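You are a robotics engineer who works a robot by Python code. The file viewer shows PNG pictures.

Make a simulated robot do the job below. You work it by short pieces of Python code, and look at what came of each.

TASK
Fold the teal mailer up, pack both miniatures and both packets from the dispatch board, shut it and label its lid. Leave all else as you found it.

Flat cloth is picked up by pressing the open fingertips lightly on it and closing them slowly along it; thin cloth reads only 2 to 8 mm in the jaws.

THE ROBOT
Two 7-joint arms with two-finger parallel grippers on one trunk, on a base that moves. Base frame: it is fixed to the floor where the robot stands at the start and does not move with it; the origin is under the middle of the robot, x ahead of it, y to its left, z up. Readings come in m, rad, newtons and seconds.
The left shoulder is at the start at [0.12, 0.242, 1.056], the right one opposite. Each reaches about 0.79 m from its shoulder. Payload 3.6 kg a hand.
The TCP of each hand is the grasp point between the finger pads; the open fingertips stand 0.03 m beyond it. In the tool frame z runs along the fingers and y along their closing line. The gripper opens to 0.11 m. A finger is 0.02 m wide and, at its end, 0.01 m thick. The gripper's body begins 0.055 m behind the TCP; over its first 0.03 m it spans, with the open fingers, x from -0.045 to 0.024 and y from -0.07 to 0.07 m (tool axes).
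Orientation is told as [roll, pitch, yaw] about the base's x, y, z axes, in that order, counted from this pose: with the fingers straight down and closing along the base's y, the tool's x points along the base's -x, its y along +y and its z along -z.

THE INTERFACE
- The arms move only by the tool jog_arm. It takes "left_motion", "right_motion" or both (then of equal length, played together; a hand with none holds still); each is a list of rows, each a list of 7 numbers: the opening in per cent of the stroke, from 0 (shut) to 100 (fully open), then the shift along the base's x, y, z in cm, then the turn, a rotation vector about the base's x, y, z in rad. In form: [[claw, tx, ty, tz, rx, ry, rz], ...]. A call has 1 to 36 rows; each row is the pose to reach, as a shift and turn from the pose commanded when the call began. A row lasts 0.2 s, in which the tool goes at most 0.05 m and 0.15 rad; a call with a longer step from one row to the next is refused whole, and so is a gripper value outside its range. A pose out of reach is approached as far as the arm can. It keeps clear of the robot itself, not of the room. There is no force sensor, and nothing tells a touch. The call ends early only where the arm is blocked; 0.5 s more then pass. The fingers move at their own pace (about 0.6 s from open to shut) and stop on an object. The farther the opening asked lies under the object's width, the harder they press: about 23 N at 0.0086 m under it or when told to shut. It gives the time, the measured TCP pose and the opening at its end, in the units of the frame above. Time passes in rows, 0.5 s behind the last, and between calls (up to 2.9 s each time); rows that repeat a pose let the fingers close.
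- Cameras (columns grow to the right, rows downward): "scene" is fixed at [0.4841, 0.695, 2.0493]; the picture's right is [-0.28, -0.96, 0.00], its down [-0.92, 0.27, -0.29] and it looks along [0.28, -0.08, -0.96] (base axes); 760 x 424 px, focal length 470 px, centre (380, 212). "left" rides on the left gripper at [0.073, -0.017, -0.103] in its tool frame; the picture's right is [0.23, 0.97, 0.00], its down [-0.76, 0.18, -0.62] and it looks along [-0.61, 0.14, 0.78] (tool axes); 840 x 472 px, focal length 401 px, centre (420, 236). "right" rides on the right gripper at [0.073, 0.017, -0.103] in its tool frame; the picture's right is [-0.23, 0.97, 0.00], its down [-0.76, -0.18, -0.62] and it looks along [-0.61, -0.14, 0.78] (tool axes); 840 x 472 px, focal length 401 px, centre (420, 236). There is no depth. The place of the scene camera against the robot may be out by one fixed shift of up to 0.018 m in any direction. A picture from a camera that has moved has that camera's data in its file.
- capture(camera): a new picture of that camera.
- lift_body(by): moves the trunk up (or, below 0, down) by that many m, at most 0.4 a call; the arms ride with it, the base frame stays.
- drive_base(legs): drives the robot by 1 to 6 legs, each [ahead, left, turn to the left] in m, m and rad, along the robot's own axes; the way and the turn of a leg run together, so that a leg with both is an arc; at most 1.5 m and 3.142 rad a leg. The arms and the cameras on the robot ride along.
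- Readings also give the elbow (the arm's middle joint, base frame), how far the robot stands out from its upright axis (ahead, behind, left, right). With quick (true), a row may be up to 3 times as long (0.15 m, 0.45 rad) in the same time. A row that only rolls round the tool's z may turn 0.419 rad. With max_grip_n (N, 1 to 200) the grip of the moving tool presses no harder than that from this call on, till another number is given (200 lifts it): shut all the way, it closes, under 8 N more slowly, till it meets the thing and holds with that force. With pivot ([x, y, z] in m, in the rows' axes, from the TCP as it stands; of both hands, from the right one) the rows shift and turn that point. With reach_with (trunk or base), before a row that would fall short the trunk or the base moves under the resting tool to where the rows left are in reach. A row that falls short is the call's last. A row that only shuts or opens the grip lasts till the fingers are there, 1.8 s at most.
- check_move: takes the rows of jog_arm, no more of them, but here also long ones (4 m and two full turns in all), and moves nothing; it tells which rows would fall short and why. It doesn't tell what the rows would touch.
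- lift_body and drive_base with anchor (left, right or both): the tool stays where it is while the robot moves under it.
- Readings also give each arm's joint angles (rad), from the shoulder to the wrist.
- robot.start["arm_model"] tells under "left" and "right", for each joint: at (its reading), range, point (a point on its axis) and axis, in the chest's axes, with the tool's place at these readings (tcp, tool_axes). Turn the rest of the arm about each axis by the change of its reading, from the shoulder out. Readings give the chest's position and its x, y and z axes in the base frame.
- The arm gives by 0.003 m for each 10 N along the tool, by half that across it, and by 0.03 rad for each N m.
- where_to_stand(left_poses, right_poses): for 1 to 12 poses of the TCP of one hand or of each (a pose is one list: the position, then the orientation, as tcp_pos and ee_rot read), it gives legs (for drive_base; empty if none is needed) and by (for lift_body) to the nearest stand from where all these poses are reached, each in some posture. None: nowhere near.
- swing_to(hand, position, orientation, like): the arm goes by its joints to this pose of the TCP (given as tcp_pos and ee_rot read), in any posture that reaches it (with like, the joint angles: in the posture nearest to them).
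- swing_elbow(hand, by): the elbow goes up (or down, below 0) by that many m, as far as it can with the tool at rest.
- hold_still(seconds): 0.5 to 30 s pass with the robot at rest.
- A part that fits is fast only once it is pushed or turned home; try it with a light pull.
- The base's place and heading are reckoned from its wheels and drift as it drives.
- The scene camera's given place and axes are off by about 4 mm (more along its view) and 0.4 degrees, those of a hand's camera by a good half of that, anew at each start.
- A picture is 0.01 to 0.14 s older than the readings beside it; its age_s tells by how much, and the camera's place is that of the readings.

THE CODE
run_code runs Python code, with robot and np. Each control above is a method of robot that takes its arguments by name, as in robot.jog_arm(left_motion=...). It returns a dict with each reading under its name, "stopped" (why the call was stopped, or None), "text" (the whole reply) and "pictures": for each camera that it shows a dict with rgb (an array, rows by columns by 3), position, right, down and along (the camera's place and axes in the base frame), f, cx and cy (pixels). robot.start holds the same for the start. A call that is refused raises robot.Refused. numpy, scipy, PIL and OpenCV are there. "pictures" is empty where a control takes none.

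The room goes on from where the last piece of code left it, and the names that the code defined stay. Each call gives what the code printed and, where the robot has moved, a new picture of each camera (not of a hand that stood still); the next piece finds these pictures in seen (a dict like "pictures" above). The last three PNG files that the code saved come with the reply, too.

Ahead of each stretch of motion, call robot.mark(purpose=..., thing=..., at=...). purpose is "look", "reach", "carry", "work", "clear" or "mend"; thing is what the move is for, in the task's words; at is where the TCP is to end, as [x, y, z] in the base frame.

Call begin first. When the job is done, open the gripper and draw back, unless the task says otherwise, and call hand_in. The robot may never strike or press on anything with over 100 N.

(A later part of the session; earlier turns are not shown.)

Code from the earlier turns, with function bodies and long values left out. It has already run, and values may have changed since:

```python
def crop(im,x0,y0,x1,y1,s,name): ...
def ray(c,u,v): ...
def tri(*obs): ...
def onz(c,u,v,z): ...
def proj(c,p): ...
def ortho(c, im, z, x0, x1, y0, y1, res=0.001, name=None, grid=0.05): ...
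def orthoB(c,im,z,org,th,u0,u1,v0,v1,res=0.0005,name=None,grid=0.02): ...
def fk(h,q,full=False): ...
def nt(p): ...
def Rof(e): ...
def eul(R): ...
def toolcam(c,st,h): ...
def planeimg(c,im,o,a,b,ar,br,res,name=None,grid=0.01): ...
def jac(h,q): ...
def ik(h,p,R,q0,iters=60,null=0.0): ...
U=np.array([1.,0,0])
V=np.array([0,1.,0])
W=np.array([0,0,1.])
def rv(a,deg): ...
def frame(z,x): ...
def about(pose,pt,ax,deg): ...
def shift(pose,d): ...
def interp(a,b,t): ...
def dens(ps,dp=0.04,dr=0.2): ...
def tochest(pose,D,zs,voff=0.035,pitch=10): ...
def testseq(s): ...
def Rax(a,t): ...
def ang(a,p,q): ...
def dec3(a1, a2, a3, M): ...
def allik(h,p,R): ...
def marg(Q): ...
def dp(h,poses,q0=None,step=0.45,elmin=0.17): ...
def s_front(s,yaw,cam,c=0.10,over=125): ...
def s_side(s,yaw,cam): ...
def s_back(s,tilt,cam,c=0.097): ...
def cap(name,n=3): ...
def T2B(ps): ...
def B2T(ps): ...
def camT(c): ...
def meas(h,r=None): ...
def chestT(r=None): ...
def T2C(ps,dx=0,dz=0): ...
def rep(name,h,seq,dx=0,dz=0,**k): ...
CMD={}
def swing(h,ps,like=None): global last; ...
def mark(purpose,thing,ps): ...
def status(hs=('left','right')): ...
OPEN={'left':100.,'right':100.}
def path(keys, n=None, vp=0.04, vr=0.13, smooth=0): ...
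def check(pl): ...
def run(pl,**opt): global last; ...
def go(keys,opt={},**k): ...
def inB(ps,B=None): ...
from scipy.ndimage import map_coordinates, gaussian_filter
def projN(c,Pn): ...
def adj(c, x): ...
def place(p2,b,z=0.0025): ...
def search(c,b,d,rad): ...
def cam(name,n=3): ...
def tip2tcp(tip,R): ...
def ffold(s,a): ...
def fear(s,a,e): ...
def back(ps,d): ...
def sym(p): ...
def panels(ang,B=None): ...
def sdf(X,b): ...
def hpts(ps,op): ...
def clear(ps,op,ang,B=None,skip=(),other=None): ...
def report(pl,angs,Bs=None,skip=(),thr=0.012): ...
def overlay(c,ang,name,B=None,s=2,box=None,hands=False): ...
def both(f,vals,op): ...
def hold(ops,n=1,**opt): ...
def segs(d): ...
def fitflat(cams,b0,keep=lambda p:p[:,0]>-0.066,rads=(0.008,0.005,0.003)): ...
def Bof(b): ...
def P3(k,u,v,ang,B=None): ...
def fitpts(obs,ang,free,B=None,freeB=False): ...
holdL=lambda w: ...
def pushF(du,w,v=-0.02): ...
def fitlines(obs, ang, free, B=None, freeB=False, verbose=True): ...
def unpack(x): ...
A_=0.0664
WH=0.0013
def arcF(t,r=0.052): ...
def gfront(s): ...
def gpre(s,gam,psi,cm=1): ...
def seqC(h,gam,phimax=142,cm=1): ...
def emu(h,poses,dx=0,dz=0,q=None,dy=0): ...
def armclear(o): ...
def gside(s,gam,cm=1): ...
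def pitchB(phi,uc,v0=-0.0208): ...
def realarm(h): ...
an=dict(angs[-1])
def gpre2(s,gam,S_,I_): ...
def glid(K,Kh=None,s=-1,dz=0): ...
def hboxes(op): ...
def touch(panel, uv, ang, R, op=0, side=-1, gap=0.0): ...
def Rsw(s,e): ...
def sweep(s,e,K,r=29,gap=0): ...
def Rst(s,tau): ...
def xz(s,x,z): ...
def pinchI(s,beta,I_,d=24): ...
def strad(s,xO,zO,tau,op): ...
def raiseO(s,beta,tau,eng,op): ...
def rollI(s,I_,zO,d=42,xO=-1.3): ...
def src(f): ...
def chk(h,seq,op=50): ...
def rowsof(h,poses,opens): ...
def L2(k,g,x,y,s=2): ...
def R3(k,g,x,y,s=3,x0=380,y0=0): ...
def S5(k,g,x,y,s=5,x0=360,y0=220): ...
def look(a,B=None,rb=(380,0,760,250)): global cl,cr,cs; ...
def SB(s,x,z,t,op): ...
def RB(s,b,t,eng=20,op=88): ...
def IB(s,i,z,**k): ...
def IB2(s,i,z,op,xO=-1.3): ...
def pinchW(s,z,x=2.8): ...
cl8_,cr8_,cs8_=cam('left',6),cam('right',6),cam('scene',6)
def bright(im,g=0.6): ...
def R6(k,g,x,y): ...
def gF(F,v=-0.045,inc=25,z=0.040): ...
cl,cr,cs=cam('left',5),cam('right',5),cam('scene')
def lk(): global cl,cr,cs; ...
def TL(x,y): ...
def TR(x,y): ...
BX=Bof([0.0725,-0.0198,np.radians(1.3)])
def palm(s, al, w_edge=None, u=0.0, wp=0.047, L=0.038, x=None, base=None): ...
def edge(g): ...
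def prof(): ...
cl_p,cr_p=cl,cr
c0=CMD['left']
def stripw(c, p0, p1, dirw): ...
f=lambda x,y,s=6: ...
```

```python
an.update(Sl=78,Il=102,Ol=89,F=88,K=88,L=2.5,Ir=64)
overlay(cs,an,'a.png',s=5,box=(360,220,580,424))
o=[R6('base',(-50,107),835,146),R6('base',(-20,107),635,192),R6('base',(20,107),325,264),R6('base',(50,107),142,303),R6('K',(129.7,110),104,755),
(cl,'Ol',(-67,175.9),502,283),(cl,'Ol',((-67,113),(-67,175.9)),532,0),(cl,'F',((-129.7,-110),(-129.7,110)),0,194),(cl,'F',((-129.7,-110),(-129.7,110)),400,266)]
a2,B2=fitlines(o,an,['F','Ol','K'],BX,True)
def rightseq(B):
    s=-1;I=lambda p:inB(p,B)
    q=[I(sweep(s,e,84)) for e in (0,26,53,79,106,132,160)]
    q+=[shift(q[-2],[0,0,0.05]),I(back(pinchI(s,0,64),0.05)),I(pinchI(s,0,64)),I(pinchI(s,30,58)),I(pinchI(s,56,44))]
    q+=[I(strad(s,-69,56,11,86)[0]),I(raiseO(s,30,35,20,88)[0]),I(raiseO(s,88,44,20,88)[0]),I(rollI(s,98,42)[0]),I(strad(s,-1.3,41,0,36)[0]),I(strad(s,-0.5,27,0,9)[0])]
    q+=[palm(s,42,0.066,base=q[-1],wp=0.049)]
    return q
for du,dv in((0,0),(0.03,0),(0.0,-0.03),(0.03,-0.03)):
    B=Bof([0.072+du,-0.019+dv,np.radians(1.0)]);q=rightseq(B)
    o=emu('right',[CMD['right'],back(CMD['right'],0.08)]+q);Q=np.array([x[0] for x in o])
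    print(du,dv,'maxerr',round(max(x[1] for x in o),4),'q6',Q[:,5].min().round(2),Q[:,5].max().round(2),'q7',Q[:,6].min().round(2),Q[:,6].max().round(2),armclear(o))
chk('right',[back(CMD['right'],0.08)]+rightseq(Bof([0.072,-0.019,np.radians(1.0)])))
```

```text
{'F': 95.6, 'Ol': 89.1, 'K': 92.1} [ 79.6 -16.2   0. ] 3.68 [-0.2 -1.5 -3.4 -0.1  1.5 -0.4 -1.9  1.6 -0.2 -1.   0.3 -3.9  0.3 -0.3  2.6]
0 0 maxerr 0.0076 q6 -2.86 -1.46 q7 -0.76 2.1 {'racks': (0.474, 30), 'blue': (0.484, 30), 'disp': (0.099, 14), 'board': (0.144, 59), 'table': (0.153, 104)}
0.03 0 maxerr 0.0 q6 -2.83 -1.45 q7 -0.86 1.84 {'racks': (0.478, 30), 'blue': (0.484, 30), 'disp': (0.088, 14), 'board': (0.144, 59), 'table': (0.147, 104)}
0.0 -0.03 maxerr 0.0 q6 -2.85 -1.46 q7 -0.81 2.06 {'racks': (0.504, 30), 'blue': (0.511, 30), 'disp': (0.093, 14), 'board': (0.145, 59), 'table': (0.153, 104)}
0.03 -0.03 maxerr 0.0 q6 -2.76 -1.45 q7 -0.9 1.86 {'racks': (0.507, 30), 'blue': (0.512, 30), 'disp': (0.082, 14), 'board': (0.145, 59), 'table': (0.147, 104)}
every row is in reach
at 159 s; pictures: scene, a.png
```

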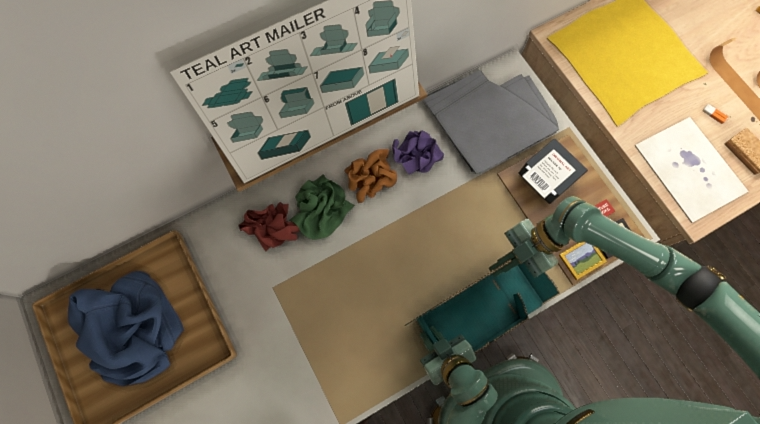

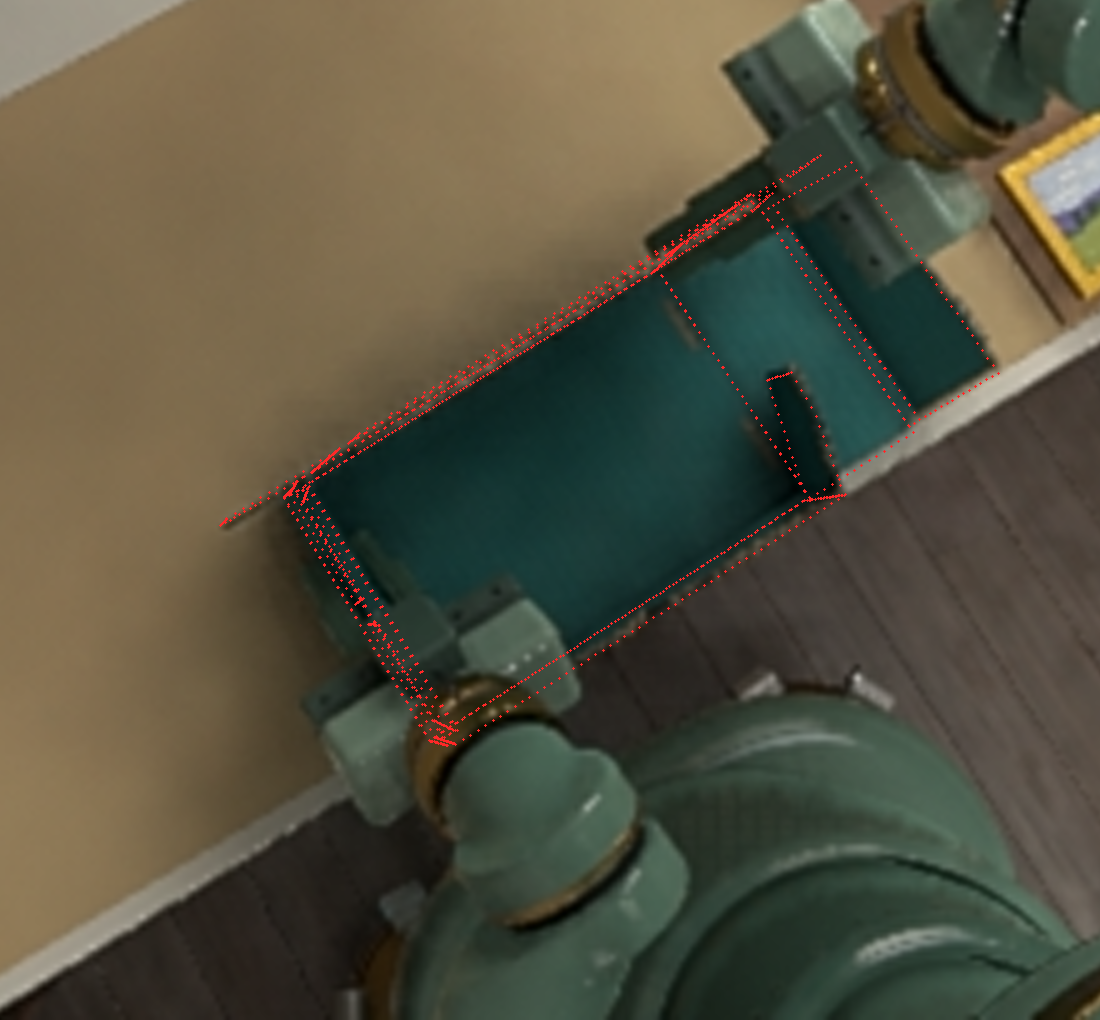

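```python
B0=Bof([0.075,-0.0195,np.radians(1.5)]);B1=Bof([0.100,-0.0195,np.radians(1.3)])
a84=dict(an,K=84,L=0)
r1=CMD['right'];kp=inB((np.array([A_,0,WH]),np.eye(3)),B0)[0];ax=-B0[1][:,1]
rb=about(r1,kp,ax,-6)
s0r=inB(sweep(-1,0,84,gap=0.010),B1)
sv=(CMD['right'],OPEN['right']);CMD['right']=rb;OPEN['right']=25
pb=path({'right':[(back(rb,0.08),25),((np.array([0.185,-0.225,0.20]),interp(rb,s0r,0.5)[1]),12),(back(s0r,0.075),0),(s0r,0)]},vp=0.036,vr=0.13)
CMD['right'],OPEN['right']=sv
n=len(pb['right'][0]);l0=CMD['left']
tt=np.clip((np.arange(n)-2)/4,0,1);tt=tt*tt*(3-2*tt)
pb['left']=([shift(l0,[0.025*t,0,0]) for t in tt],[0]*n)
Bs=[(B0[0]*(1-t)+B1[0]*t,B1[1]) for t in tt]
report({'right':pb['right']},a84,Bs);report({'right':pb['right']},dict(a84,K=87),Bs)
print([(p[0]*1000).round() for p in pb['right'][0]])
```

```text
right 10 {'L': (10.0, 'fin-', 0), 'T': (10.0, 'tip-', 0), 'Dr': (5.1, 'block', 9), 'EKr': (8.2, 'fin+', 9), 'disp': (-1.2, 'cam', 8)}
right 10 {'L': (5.4, 'tip+', 0), 'T': (5.4, 'tip+', 0), 'Dr': (5.2, 'block', 9), 'disp': (-1.2, 'cam', 8), 'EKr': (10.1, 'fin+', 9)}
[array([ 161., -124.,  188.]), array([ 164., -148.,  212.]), array([ 168., -174.,  229.]), array([ 177., -203.,  212.]), array([ 186., -226.,  192.]), array([ 191., -228.,  158.]), array([ 196., -230.,  124.]), array([ 197., -216.,   93.]), array([ 197., -197.,   64.]), array([ 197., -190.,   53.])]
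at 159 s; pictures: none, as the robot has not moved
```

```python
BX=B0
s0r=inB(sweep(-1,0,84,gap=0.010))
sv=(CMD['right'],OPEN['right']);CMD['right']=rb;OPEN['right']=25
pb=path({'right':[(back(rb,0.08),25),((np.array([0.168,-0.228,0.20]),interp(rb,s0r,0.5)[1]),12),(back(s0r,0.075),0),(s0r,0)]},vp=0.036,vr=0.13)
CMD['right'],OPEN['right']=sv
report(pb,a84);report(pb,dict(a84,K=87))
print([round(clear(p,0,a84)['disp'][0]*1000) for p in pb['right'][0]])
mark('reach','teal mailer, left wall (to steady it)',CMD['left'])
hold({'left':0},max_grip_n=18)
mark('reach','teal mailer, right back ear',s0r)
run({'right':([interp(r1,rb,0.4),interp(r1,rb,0.8),rb,rb]+pb['right'][0],[0,0,0,25]+pb['right'][1])});status(['left'])
an.update(K=84,L=0)
look(an,rb=None)
```

```text
right 10 {'L': (9.7, 'fin-', 0), 'T': (9.7, 'tip-', 0), 'Dr': (5.1, 'block', 9), 'EKr': (8.2, 'fin+', 9), 'disp': (8.8, 'cam', 8)}
right 10 {'L': (5.7, 'tip+', 0), 'T': (5.8, 'tip+', 0), 'Dr': (5.2, 'block', 9), 'disp': (8.8, 'cam', 8), 'EKr': (10.1, 'fin+', 9)}
[112, 117, 125, 114, 102, 74, 46, 18, 9, 9]
left t 160.5 [78.  90.3 42.7] err mm [1.5 0.8 0.5] deg [-0.2 -0.1  0.3] open 0.009 q [ 0.19  0.52 -0.87  1.92  0.21 -1.4   1.46] elbow [-0.23  0.31  0.2 ]
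right t 164.5 [ 173.1 -188.9   51. ] err mm [ 0.7  0.4 -1.7] deg [ 0.3 -0.1  0.4] open 0.0002 q [ 0.7   0.33 -0.69  1.11  1.64 -1.56 -0.83] elbow [-0.09 -0.39  0.25]
left t 164.5 [76.9 89.5 43.8] err mm [ 0.3 -0.   1.6] deg [-0.1 -0.1  0.4] open 0.009 q [ 0.19  0.51 -0.87  1.92  0.21 -1.41  1.46] elbow [-0.23  0.31  0.2 ]
at 165 s; pictures: scene, right, left, a.png, b.png, c.png
```

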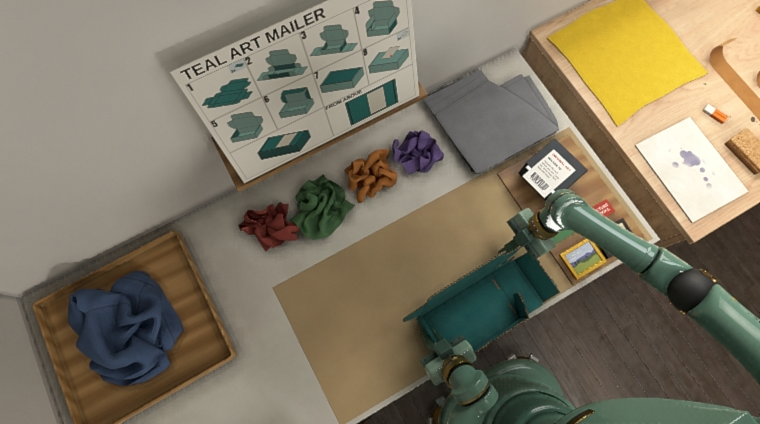

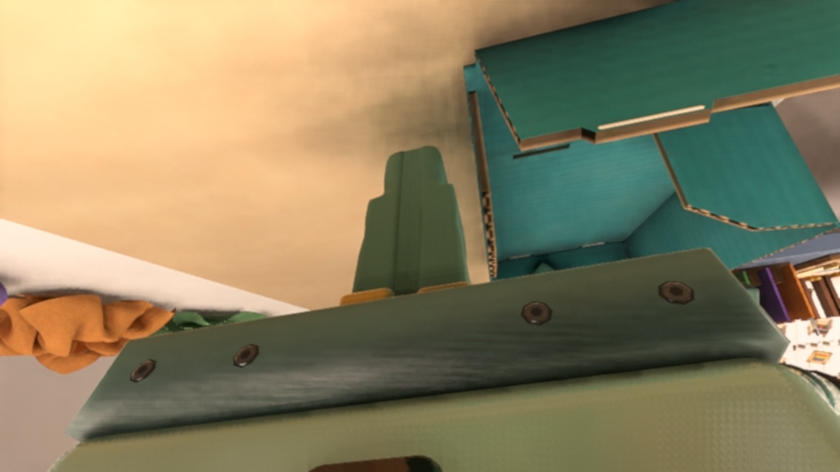

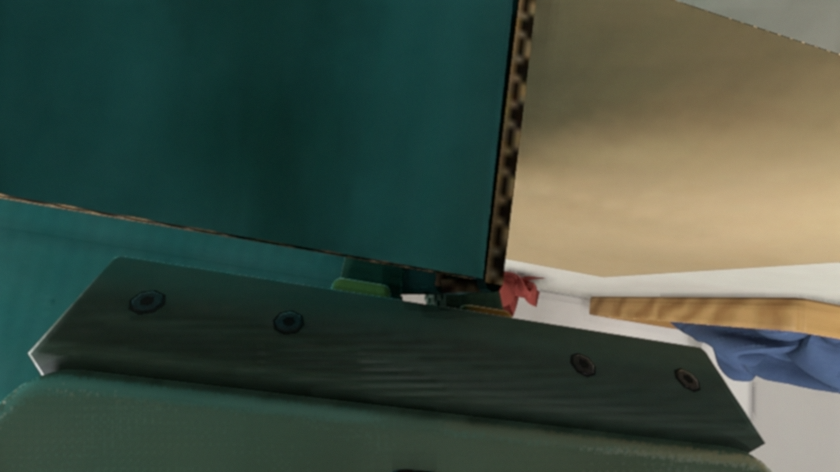

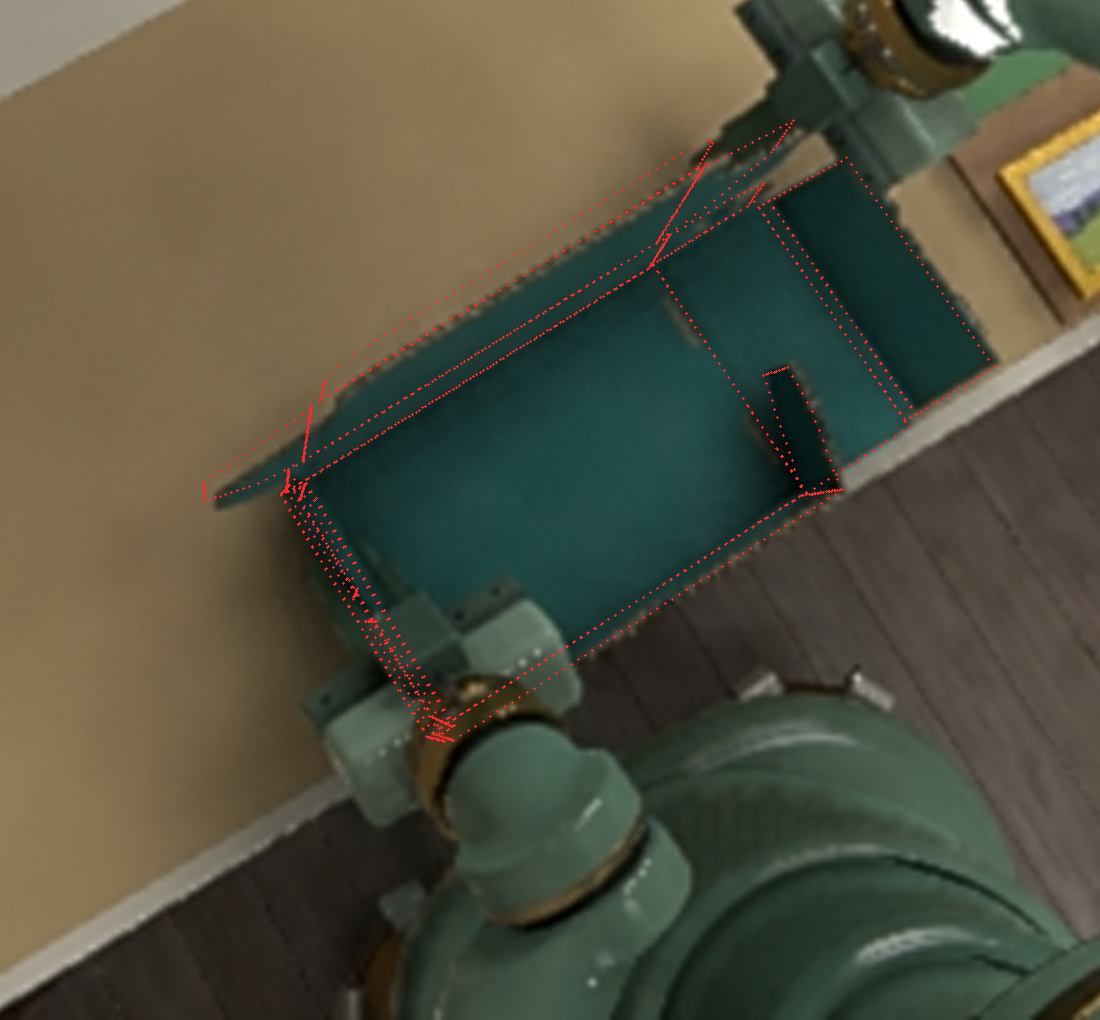

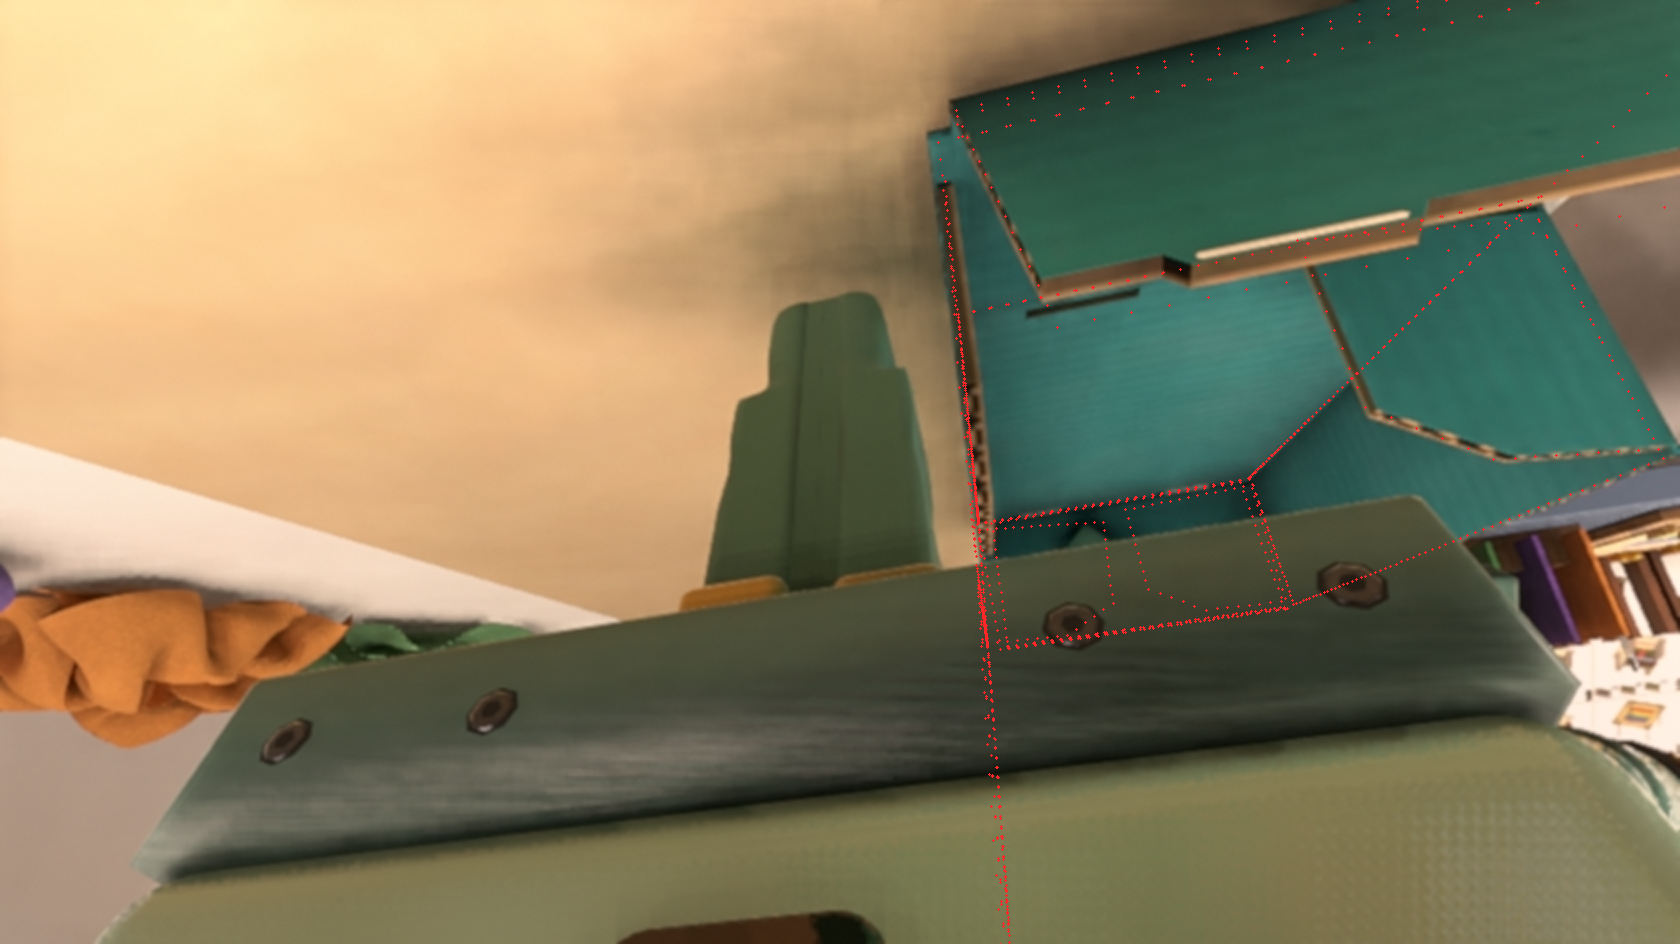

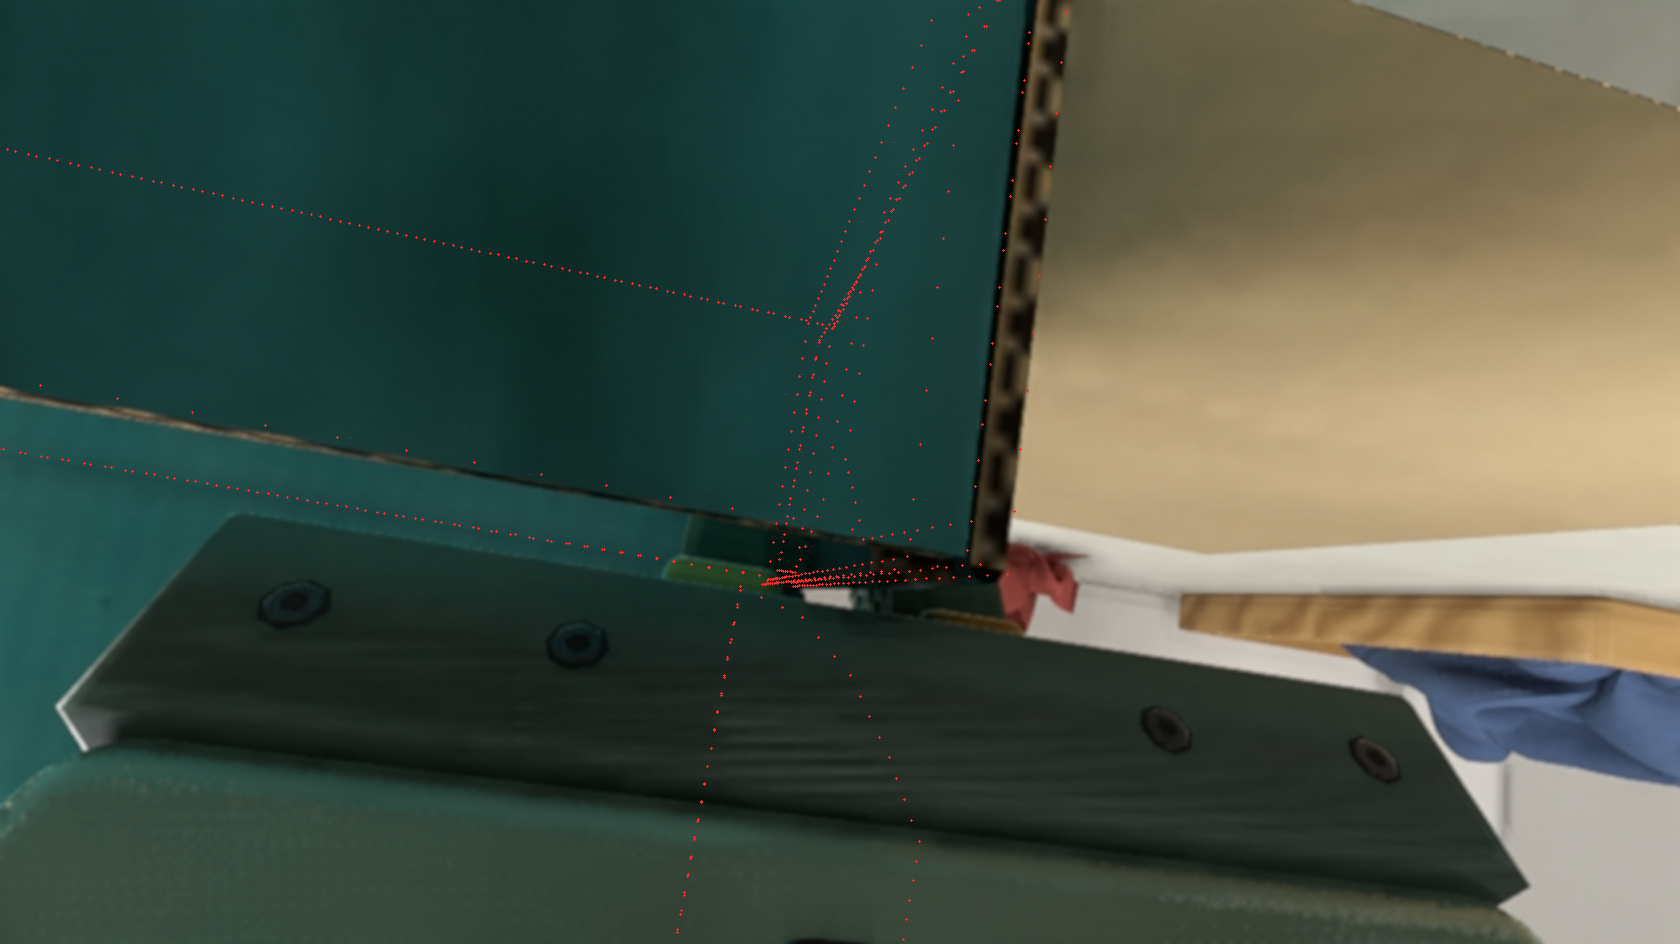

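```python
an.update(K=86,L=0,F=88)
def sweepF(s,e,F,r=29,gap=0,tb=0,to=0):
    n='l' if s>0 else 'r';R=rv(V,-tb)@rv(U,-s*to)@frame(-W,s*V)
    return touch('EF'+n,(-66.4-r,s*156),{'F':F,'EF'+n:e},R,gap=gap)
EK=[0,14,28,42,56,70,84,98,112,126,140,152,163]
Kof=lambda e: np.interp(e,[0,30,90,140],[86,89,88,85])
swK=[inB(sweep(-1,e,Kof(e))) for e in EK]
bk=[inB(sweep(-1,e,86,gap=g)) for e,g in((140,0),(115,0),(92,0.001),(76,0.003))]
link=[inB(tip2tcp([0.004,-0.150,0.031],rv(V,-8)@rv(U,10)@frame(-W,-V))),inB(sweepF(-1,74,88,gap=0.006,to=4))]
EF=[74,88,102,116,130,142,153,163]
Fof=lambda e: np.interp(e,[74,110,150],[88,87,84])
swF=[inB(sweepF(-1,e,Fof(e))) for e in EF]
def show(nm,ps,angs,op=0,thr=0.012):
    for p,a in zip(ps,angs):
        c=clear(p,op,a,other=(CMD['left'],OPEN['left']));print(nm,(p[0]*1000).round(),{k:(round(float(v[0])*1000,1),v[1]) for k,v in c.items() if v[0]<thr})
show('K',swK,[dict(an,EKr=e,K=Kof(e)) for e in EK])
show('b',dens(bk+link,0.012),[dict(an,EKr=88)]*30)
show('F',swF,[dict(an,EKr=88,EFr=e,F=Fof(e)) for e in EF])
chk('right',swK+bk+link+swF,0)
```

```text
K [ 160. -190.   54.] {'EKr': (-0.2, 'tip+'), 'Dr': (5.1, 'block')}
K [ 148. -192.   55.] {'EKr': (-0.1, 'tip+'), 'Dr': (6.8, 'block')}
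K [ 135. -190.   56.] {'EKr': (0.1, 'tip+'), 'Dr': (1.9, 'block')}
K [ 122. -186.   57.] {'EKr': (0.0, 'tip+')}
K [ 110. -176.   58.] {'EKr': (0.1, 'tip+'), 'Dr': (-0.1, 'body')}
K [ 100. -167.   59.] {'EKr': (-0.1, 'tip+'), 'Dr': (0.2, 'body')}
K [  92. -153.   59.] {'EFr': (9.3, 'fin+'), 'EKr': (0.0, 'tip+'), 'Dr': (11.8, 'body')}
K [  87. -139.   59.] {'EFr': (5.0, 'fin+'), 'EKr': (0.1, 'tip-')}
K [  85. -127.   59.] {'EFr': (9.7, 'fin+'), 'EKr': (-0.1, 'tip-')}
K [  86. -113.   59.] {'F': (9.2, 'body'), 'EFr': (11.0, 'body'), 'EKr': (-0.0, 'tip-')}
K [  91. -102.   59.] {'F': (5.7, 'body'), 'EFr': (8.1, 'body'), 'EKr': (0.3, 'tip-')}
K [ 98. -94.  58.] {'F': (6.6, 'body'), 'EKr': (0.2, 'tip-')}
K [106. -88.  58.] {'EKr': (0.0, 'tip-')}
b [  90. -102.   58.] {'F': (5.4, 'body'), 'EFr': (7.7, 'body')}
b [  88. -113.   59.] {'F': (9.2, 'body'), 'EFr': (11.0, 'body'), 'EKr': (7.2, 'tip-')}
b [  85. -124.   60.] {'EKr': (-3.0, 'tip-')}
b [  87. -135.   60.] {'EFr': (6.1, 'fin+'), 'EKr': (-5.8, 'tip+')}
b [  90. -145.   61.] {'EFr': (8.2, 'fin+'), 'EKr': (-2.1, 'tip+')}
b [  94. -154.   61.] {'EFr': (12.0, 'fin+'), 'EKr': (5.8, 'tip+')}
b [  98. -163.   60.] {'Dr': (9.1, 'body')}
b [  88. -169.   60.] {}
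b [  79. -175.   60.] {'EFr': (11.9, 'tip+')}
b [  69. -171.   61.] {'EFr': (8.9, 'tip+')}
b [  60. -167.   61.] {'EFr': (6.0, 'tip-')}
b [  50. -164.   61.] {'EFr': (6.2, 'tip-')}
F [  52. -156.   62.] {'EFr': (-0.2, 'tip-')}
F [  56. -143.   62.] {'EFr': (0.0, 'tip-')}
F [  58. -134.   62.] {'EFr': (0.2, 'fin+')}
F [  57. -122.   63.] {'EFr': (0.0, 'tip+')}
F [  53. -111.   64.] {'EFr': (0.2, 'tip+')}
F [  48. -103.   64.] {'EFr': (0.0, 'tip+')}
F [ 40. -95.  63.] {'EFr': (-0.1, 'tip+')}
F [ 34. -91.  63.] {'EFr': (0.1, 'tip+')}
every row is in reach
at 165 s; pictures: scene
```

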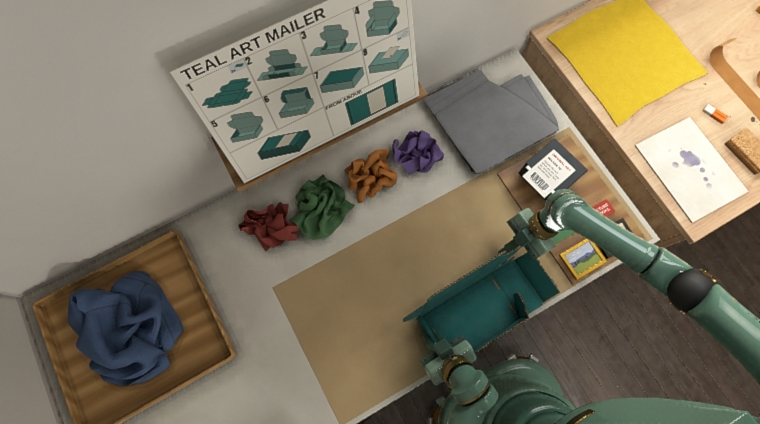

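```python
def sweep2(s,e,K,to,tb,r=29,gap=0):
    n='l' if s>0 else 'r';R=rv(V,-tb)@rv(U,-s*to)@frame(-W,s*V);return touch('EK'+n,(66.4+r,s*156),{'K':K,'EK'+n:e},R,gap=gap)
TO=lambda e: np.interp(e,[0,20,60,140],[33,37,33,0]);TB=lambda e: np.interp(e,[10,70,130],[0,22,30])
swK=[inB(sweep2(-1,e,Kof(e),TO(e),TB(e))) for e in EK]
show('K',swK,[dict(an,EKr=e,K=Kof(e)) for e in EK],thr=0.015)
bk=[inB(sweep2(-1,e,86,t,b,gap=g)) for e,g,t,b in((140,0,0,30),(115,0,6,26),(92,0.001,10,22),(78,0.003,12,18))]
link=[inB(tip2tcp([0.004,-0.152,0.031],rv(V,-9)@rv(U,9)@frame(-W,-V))),inB(sweepF(-1,74,88,gap=0.006,to=4))]
show('b',dens(bk+link,0.012),[dict(an,EKr=88)]*30)
```

```text
K [ 160. -190.   54.] {'EKr': (-0.2, 'tip+'), 'Dr': (5.1, 'block')}
K [ 148. -193.   54.] {'EKr': (-0.2, 'tip+'), 'Dr': (11.5, 'block')}
K [ 134. -192.   54.] {'EKr': (-0.1, 'tip+'), 'Dr': (11.7, 'block')}
K [ 121. -189.   55.] {'EKr': (-0.0, 'tip+')}
K [ 108. -182.   55.] {'EKr': (-0.2, 'tip+'), 'Ir': (9.8, 'body')}
K [  98. -171.   56.] {'EKr': (0.2, 'tip+'), 'Ir': (11.6, 'body'), 'Dr': (12.1, 'body')}
K [  90. -157.   57.] {'EFr': (7.3, 'fin+'), 'EKr': (0.1, 'tip+')}
K [  87. -143.   58.] {'EFr': (3.6, 'fin+'), 'EKr': (0.1, 'tip-')}
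K [  86. -128.   59.] {'F': (14.2, 'body'), 'EFr': (8.6, 'fin+'), 'EKr': (0.1, 'tip-')}
K [  87. -115.   59.] {'F': (9.9, 'body'), 'EFr': (11.7, 'body'), 'EKr': (0.0, 'tip-')}
K [  91. -103.   60.] {'F': (8.9, 'body'), 'EFr': (11.1, 'body'), 'EKr': (0.2, 'tip-')}
K [ 99. -94.  59.] {'F': (10.1, 'body'), 'EKr': (0.2, 'tip-')}
K [106. -88.  58.] {'EKr': (0.0, 'tip-')}
b [  91. -103.   59.] {'F': (8.3, 'body'), 'EFr': (10.6, 'body')}
b [  88. -114.   60.] {'F': (11.7, 'body'), 'EKr': (6.5, 'tip-')}
b [  86. -125.   60.] {'EFr': (11.9, 'fin+'), 'EKr': (-4.1, 'tip-')}
b [  88. -135.   61.] {'EFr': (6.5, 'fin+'), 'EKr': (-5.9, 'tip+')}
b [  89. -145.   61.] {'EFr': (8.2, 'fin+'), 'EKr': (-2.2, 'tip+')}
b [  93. -152.   61.] {'EFr': (11.3, 'fin+'), 'EKr': (5.0, 'tip+')}
b [  96. -160.   61.] {'Dr': (10.6, 'body')}
b [  90. -165.   61.] {}
b [  84. -171.   60.] {'EFr': (11.7, 'tip+')}
b [  78. -176.   60.] {}
b [  69. -172.   61.] {'EFr': (10.2, 'tip+')}
b [  60. -168.   61.] {'EFr': (6.6, 'tip-')}
b [  50. -164.   61.] {'EFr': (6.2, 'tip-')}
at 165 s; pictures: none, as the robot has not moved
```

```python
mark('work','teal mailer, right back ear',swK[-1])
go({'right':[(p,0) for p in swK]},vp=0.016,vr=0.1);status(['left'])
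a=dict(an,EKr=160,K=85)
look(a,rb=None)
```

```text
right t 167.7 [106.1 -88.7  56.7] err mm [-0.4 -0.6 -1.5] deg [-0.1  0.3  0.3] open 0.0002 q [ 0.36  0.06 -0.84  1.63  0.42 -1.72 -0.22] elbow [-0.18 -0.31  0.19]
left t 167.7 [78.1 90.2 42.2] err mm [1.5 0.7 0. ] deg [-0.1 -0.   0.6] open 0.009 q [ 0.18  0.51 -0.86  1.92  0.21 -1.41  1.46] elbow [-0.24  0.31  0.2 ]
at 168 s; pictures: scene, right, a.png, b.png, c.png
```

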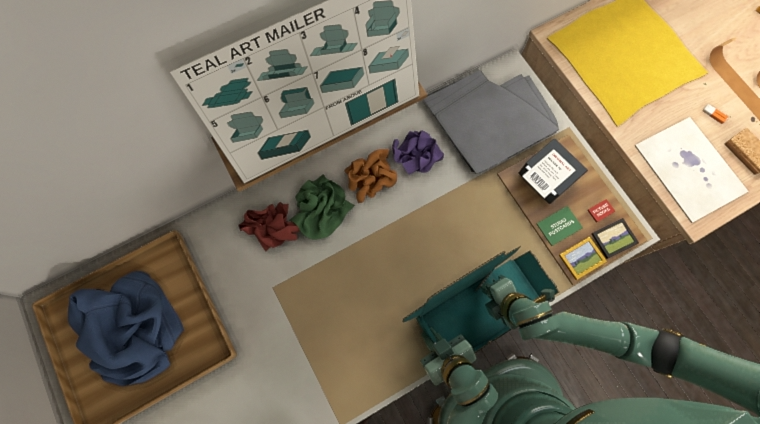

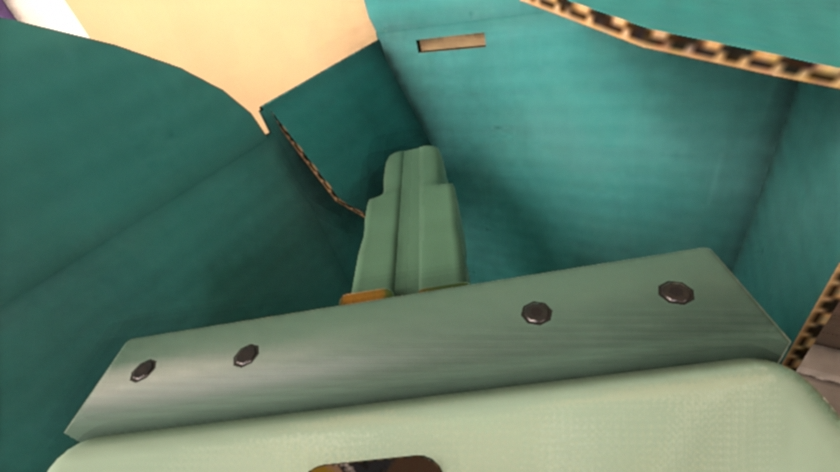

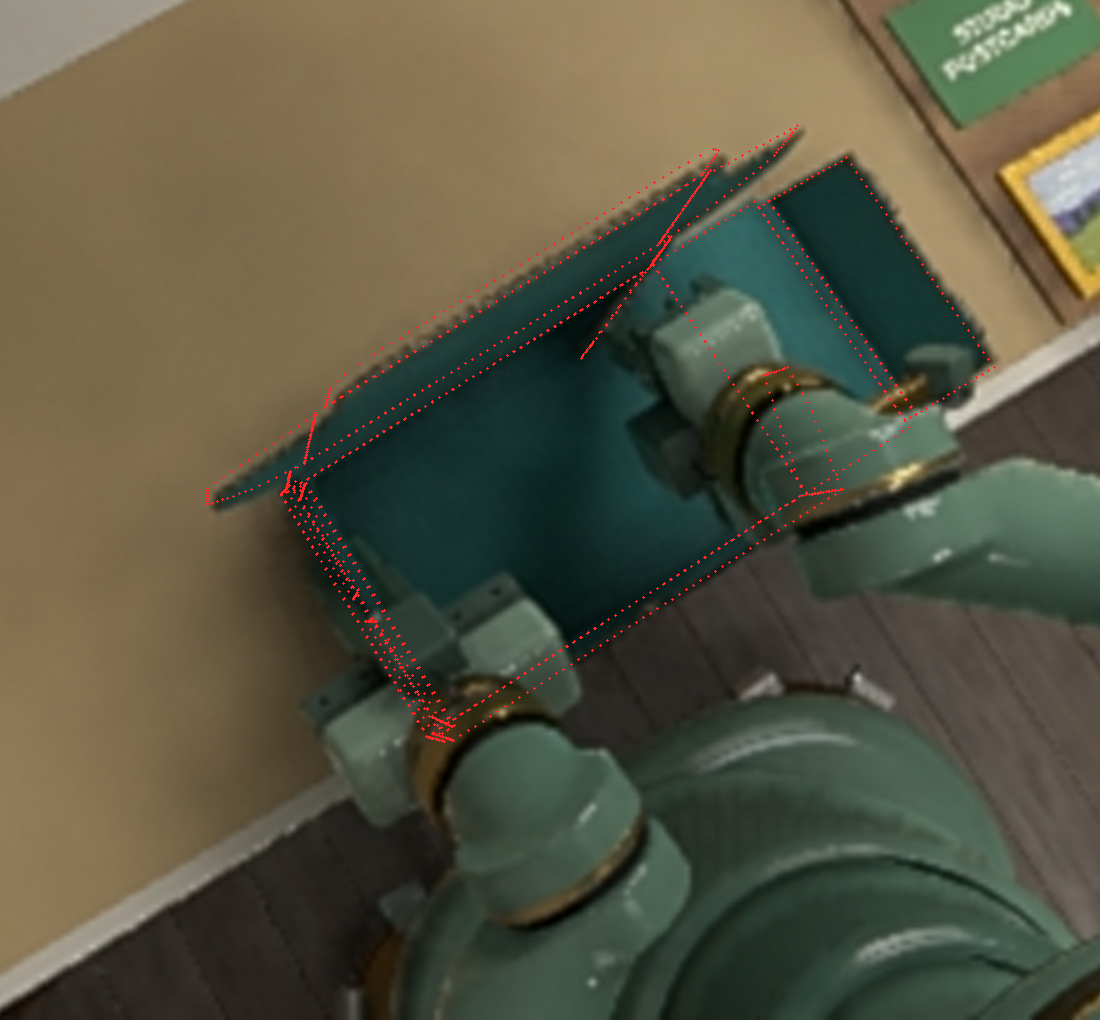

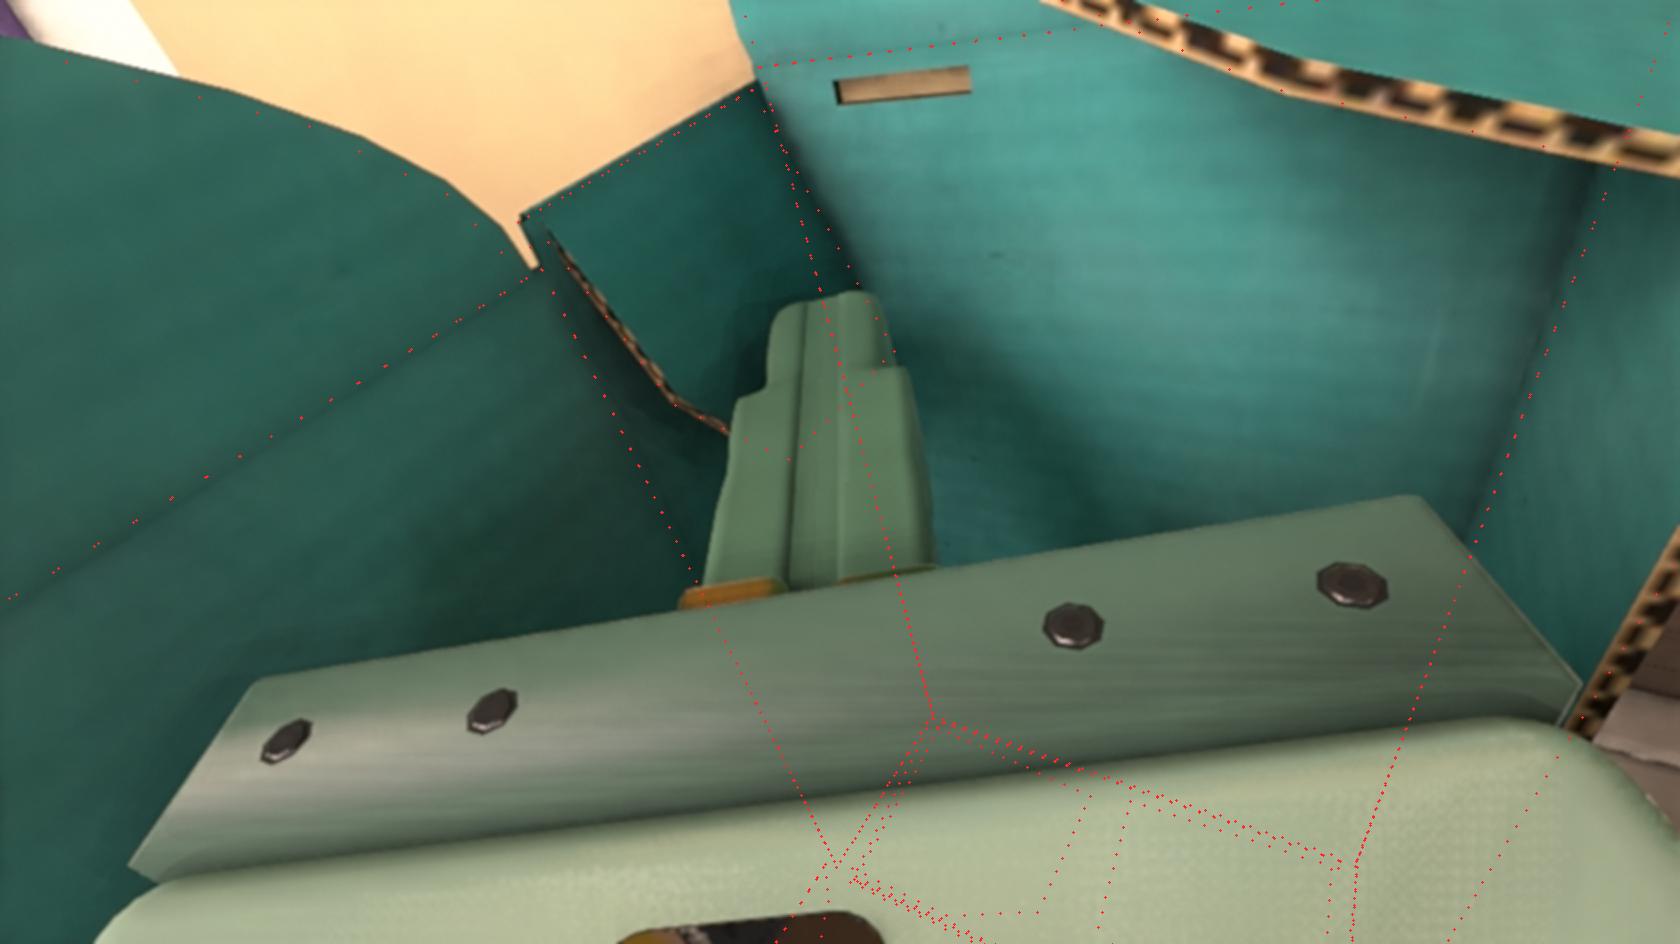

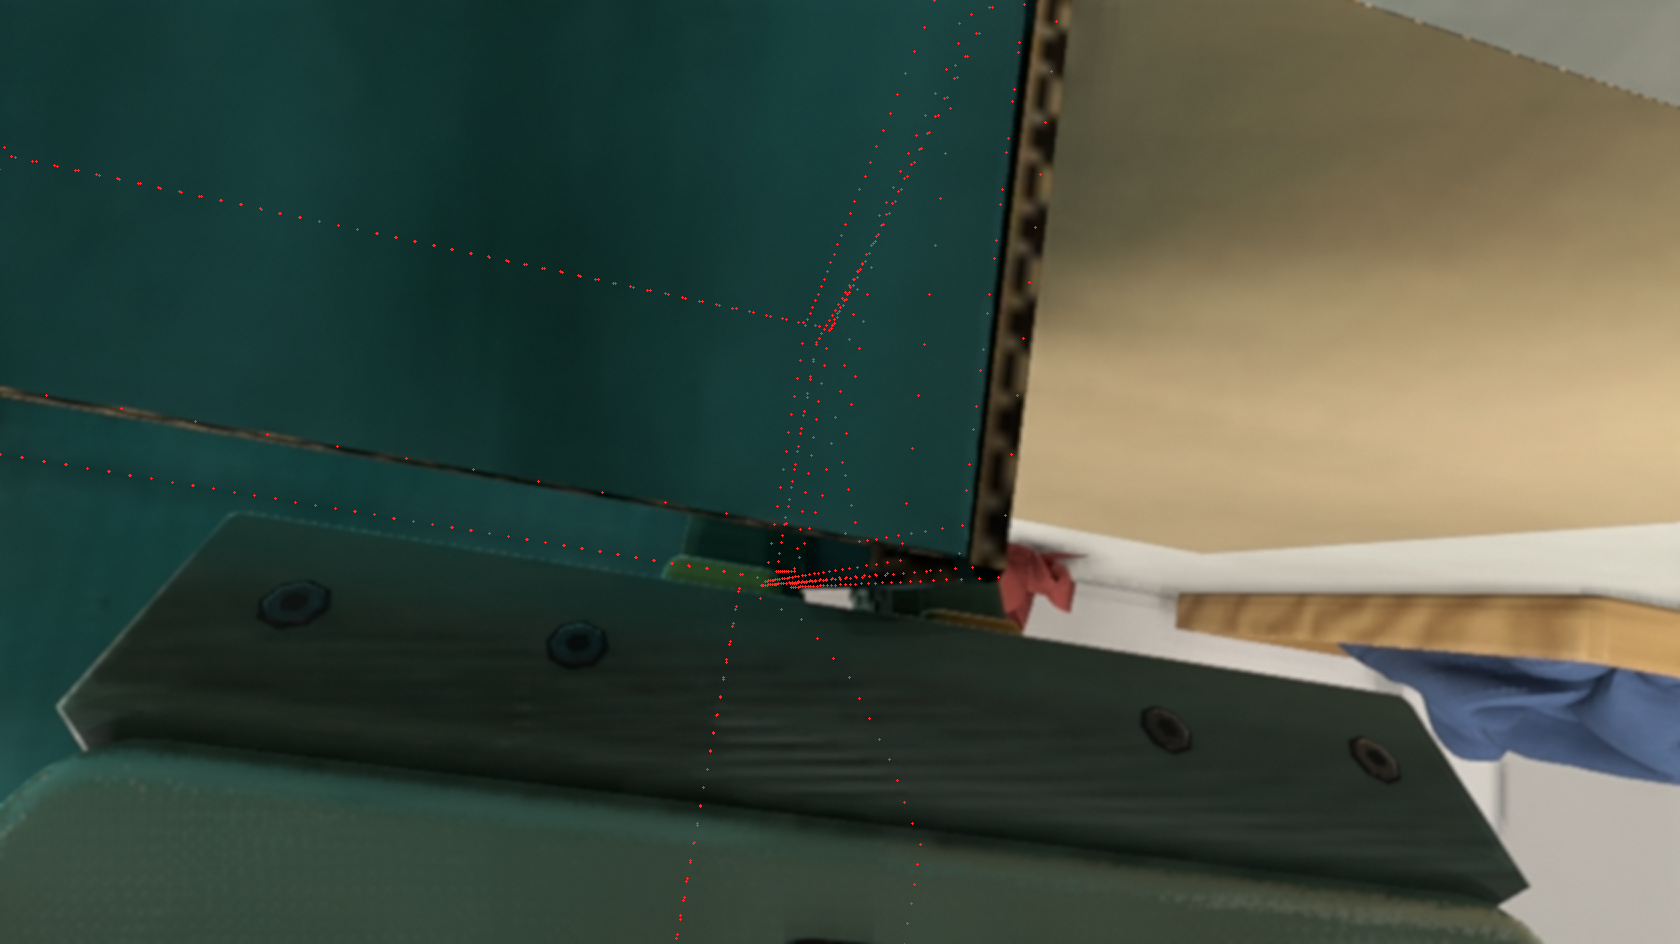

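```python
mark('reach','teal mailer, right front ear',link[-1])
go({'right':[(p,0) for p in bk+link]},vp=0.022,vr=0.11)
Fof=lambda e: np.interp(e,[74,110,150],[88,87,85.5])
swF=[inB(sweepF(-1,e,Fof(e))) for e in EF]
mark('work','teal mailer, right front ear',swF[-1])
go({'right':[(p,0) for p in swF]},vp=0.015,vr=0.1);status(['left'])
a=dict(an,EKr=86,K=86,EFr=162,F=86)
look(a,rb=None)
```

```text
right t 169.9 [  49.6 -164.7   59.9] err mm [-0.4 -1.  -1.6] deg [ 0.1 -0.3  0.4] open 0.0002 q [ 0.36  0.2  -0.64  1.74  1.24 -2.29 -0.06] elbow [-0.18 -0.35  0.19]
right t 171.8 [ 36.8 -90.5  62.1] err mm [ 2.4  0.  -0.1] deg [0.1 0.1 0.5] open 0.0002 q [ 0.41  0.01 -0.78  1.63  1.17 -2.38  0.11] elbow [-0.17 -0.29  0.2 ]
left t 171.8 [78.  89.5 42.7] err mm [1.4 0.  0.5] deg [-0.   0.  -0.2] open 0.009 q [ 0.19  0.51 -0.86  1.92  0.21 -1.4   1.45] elbow [-0.23  0.31  0.2 ]
at 172 s; pictures: scene, right, a.png, b.png, c.png
```

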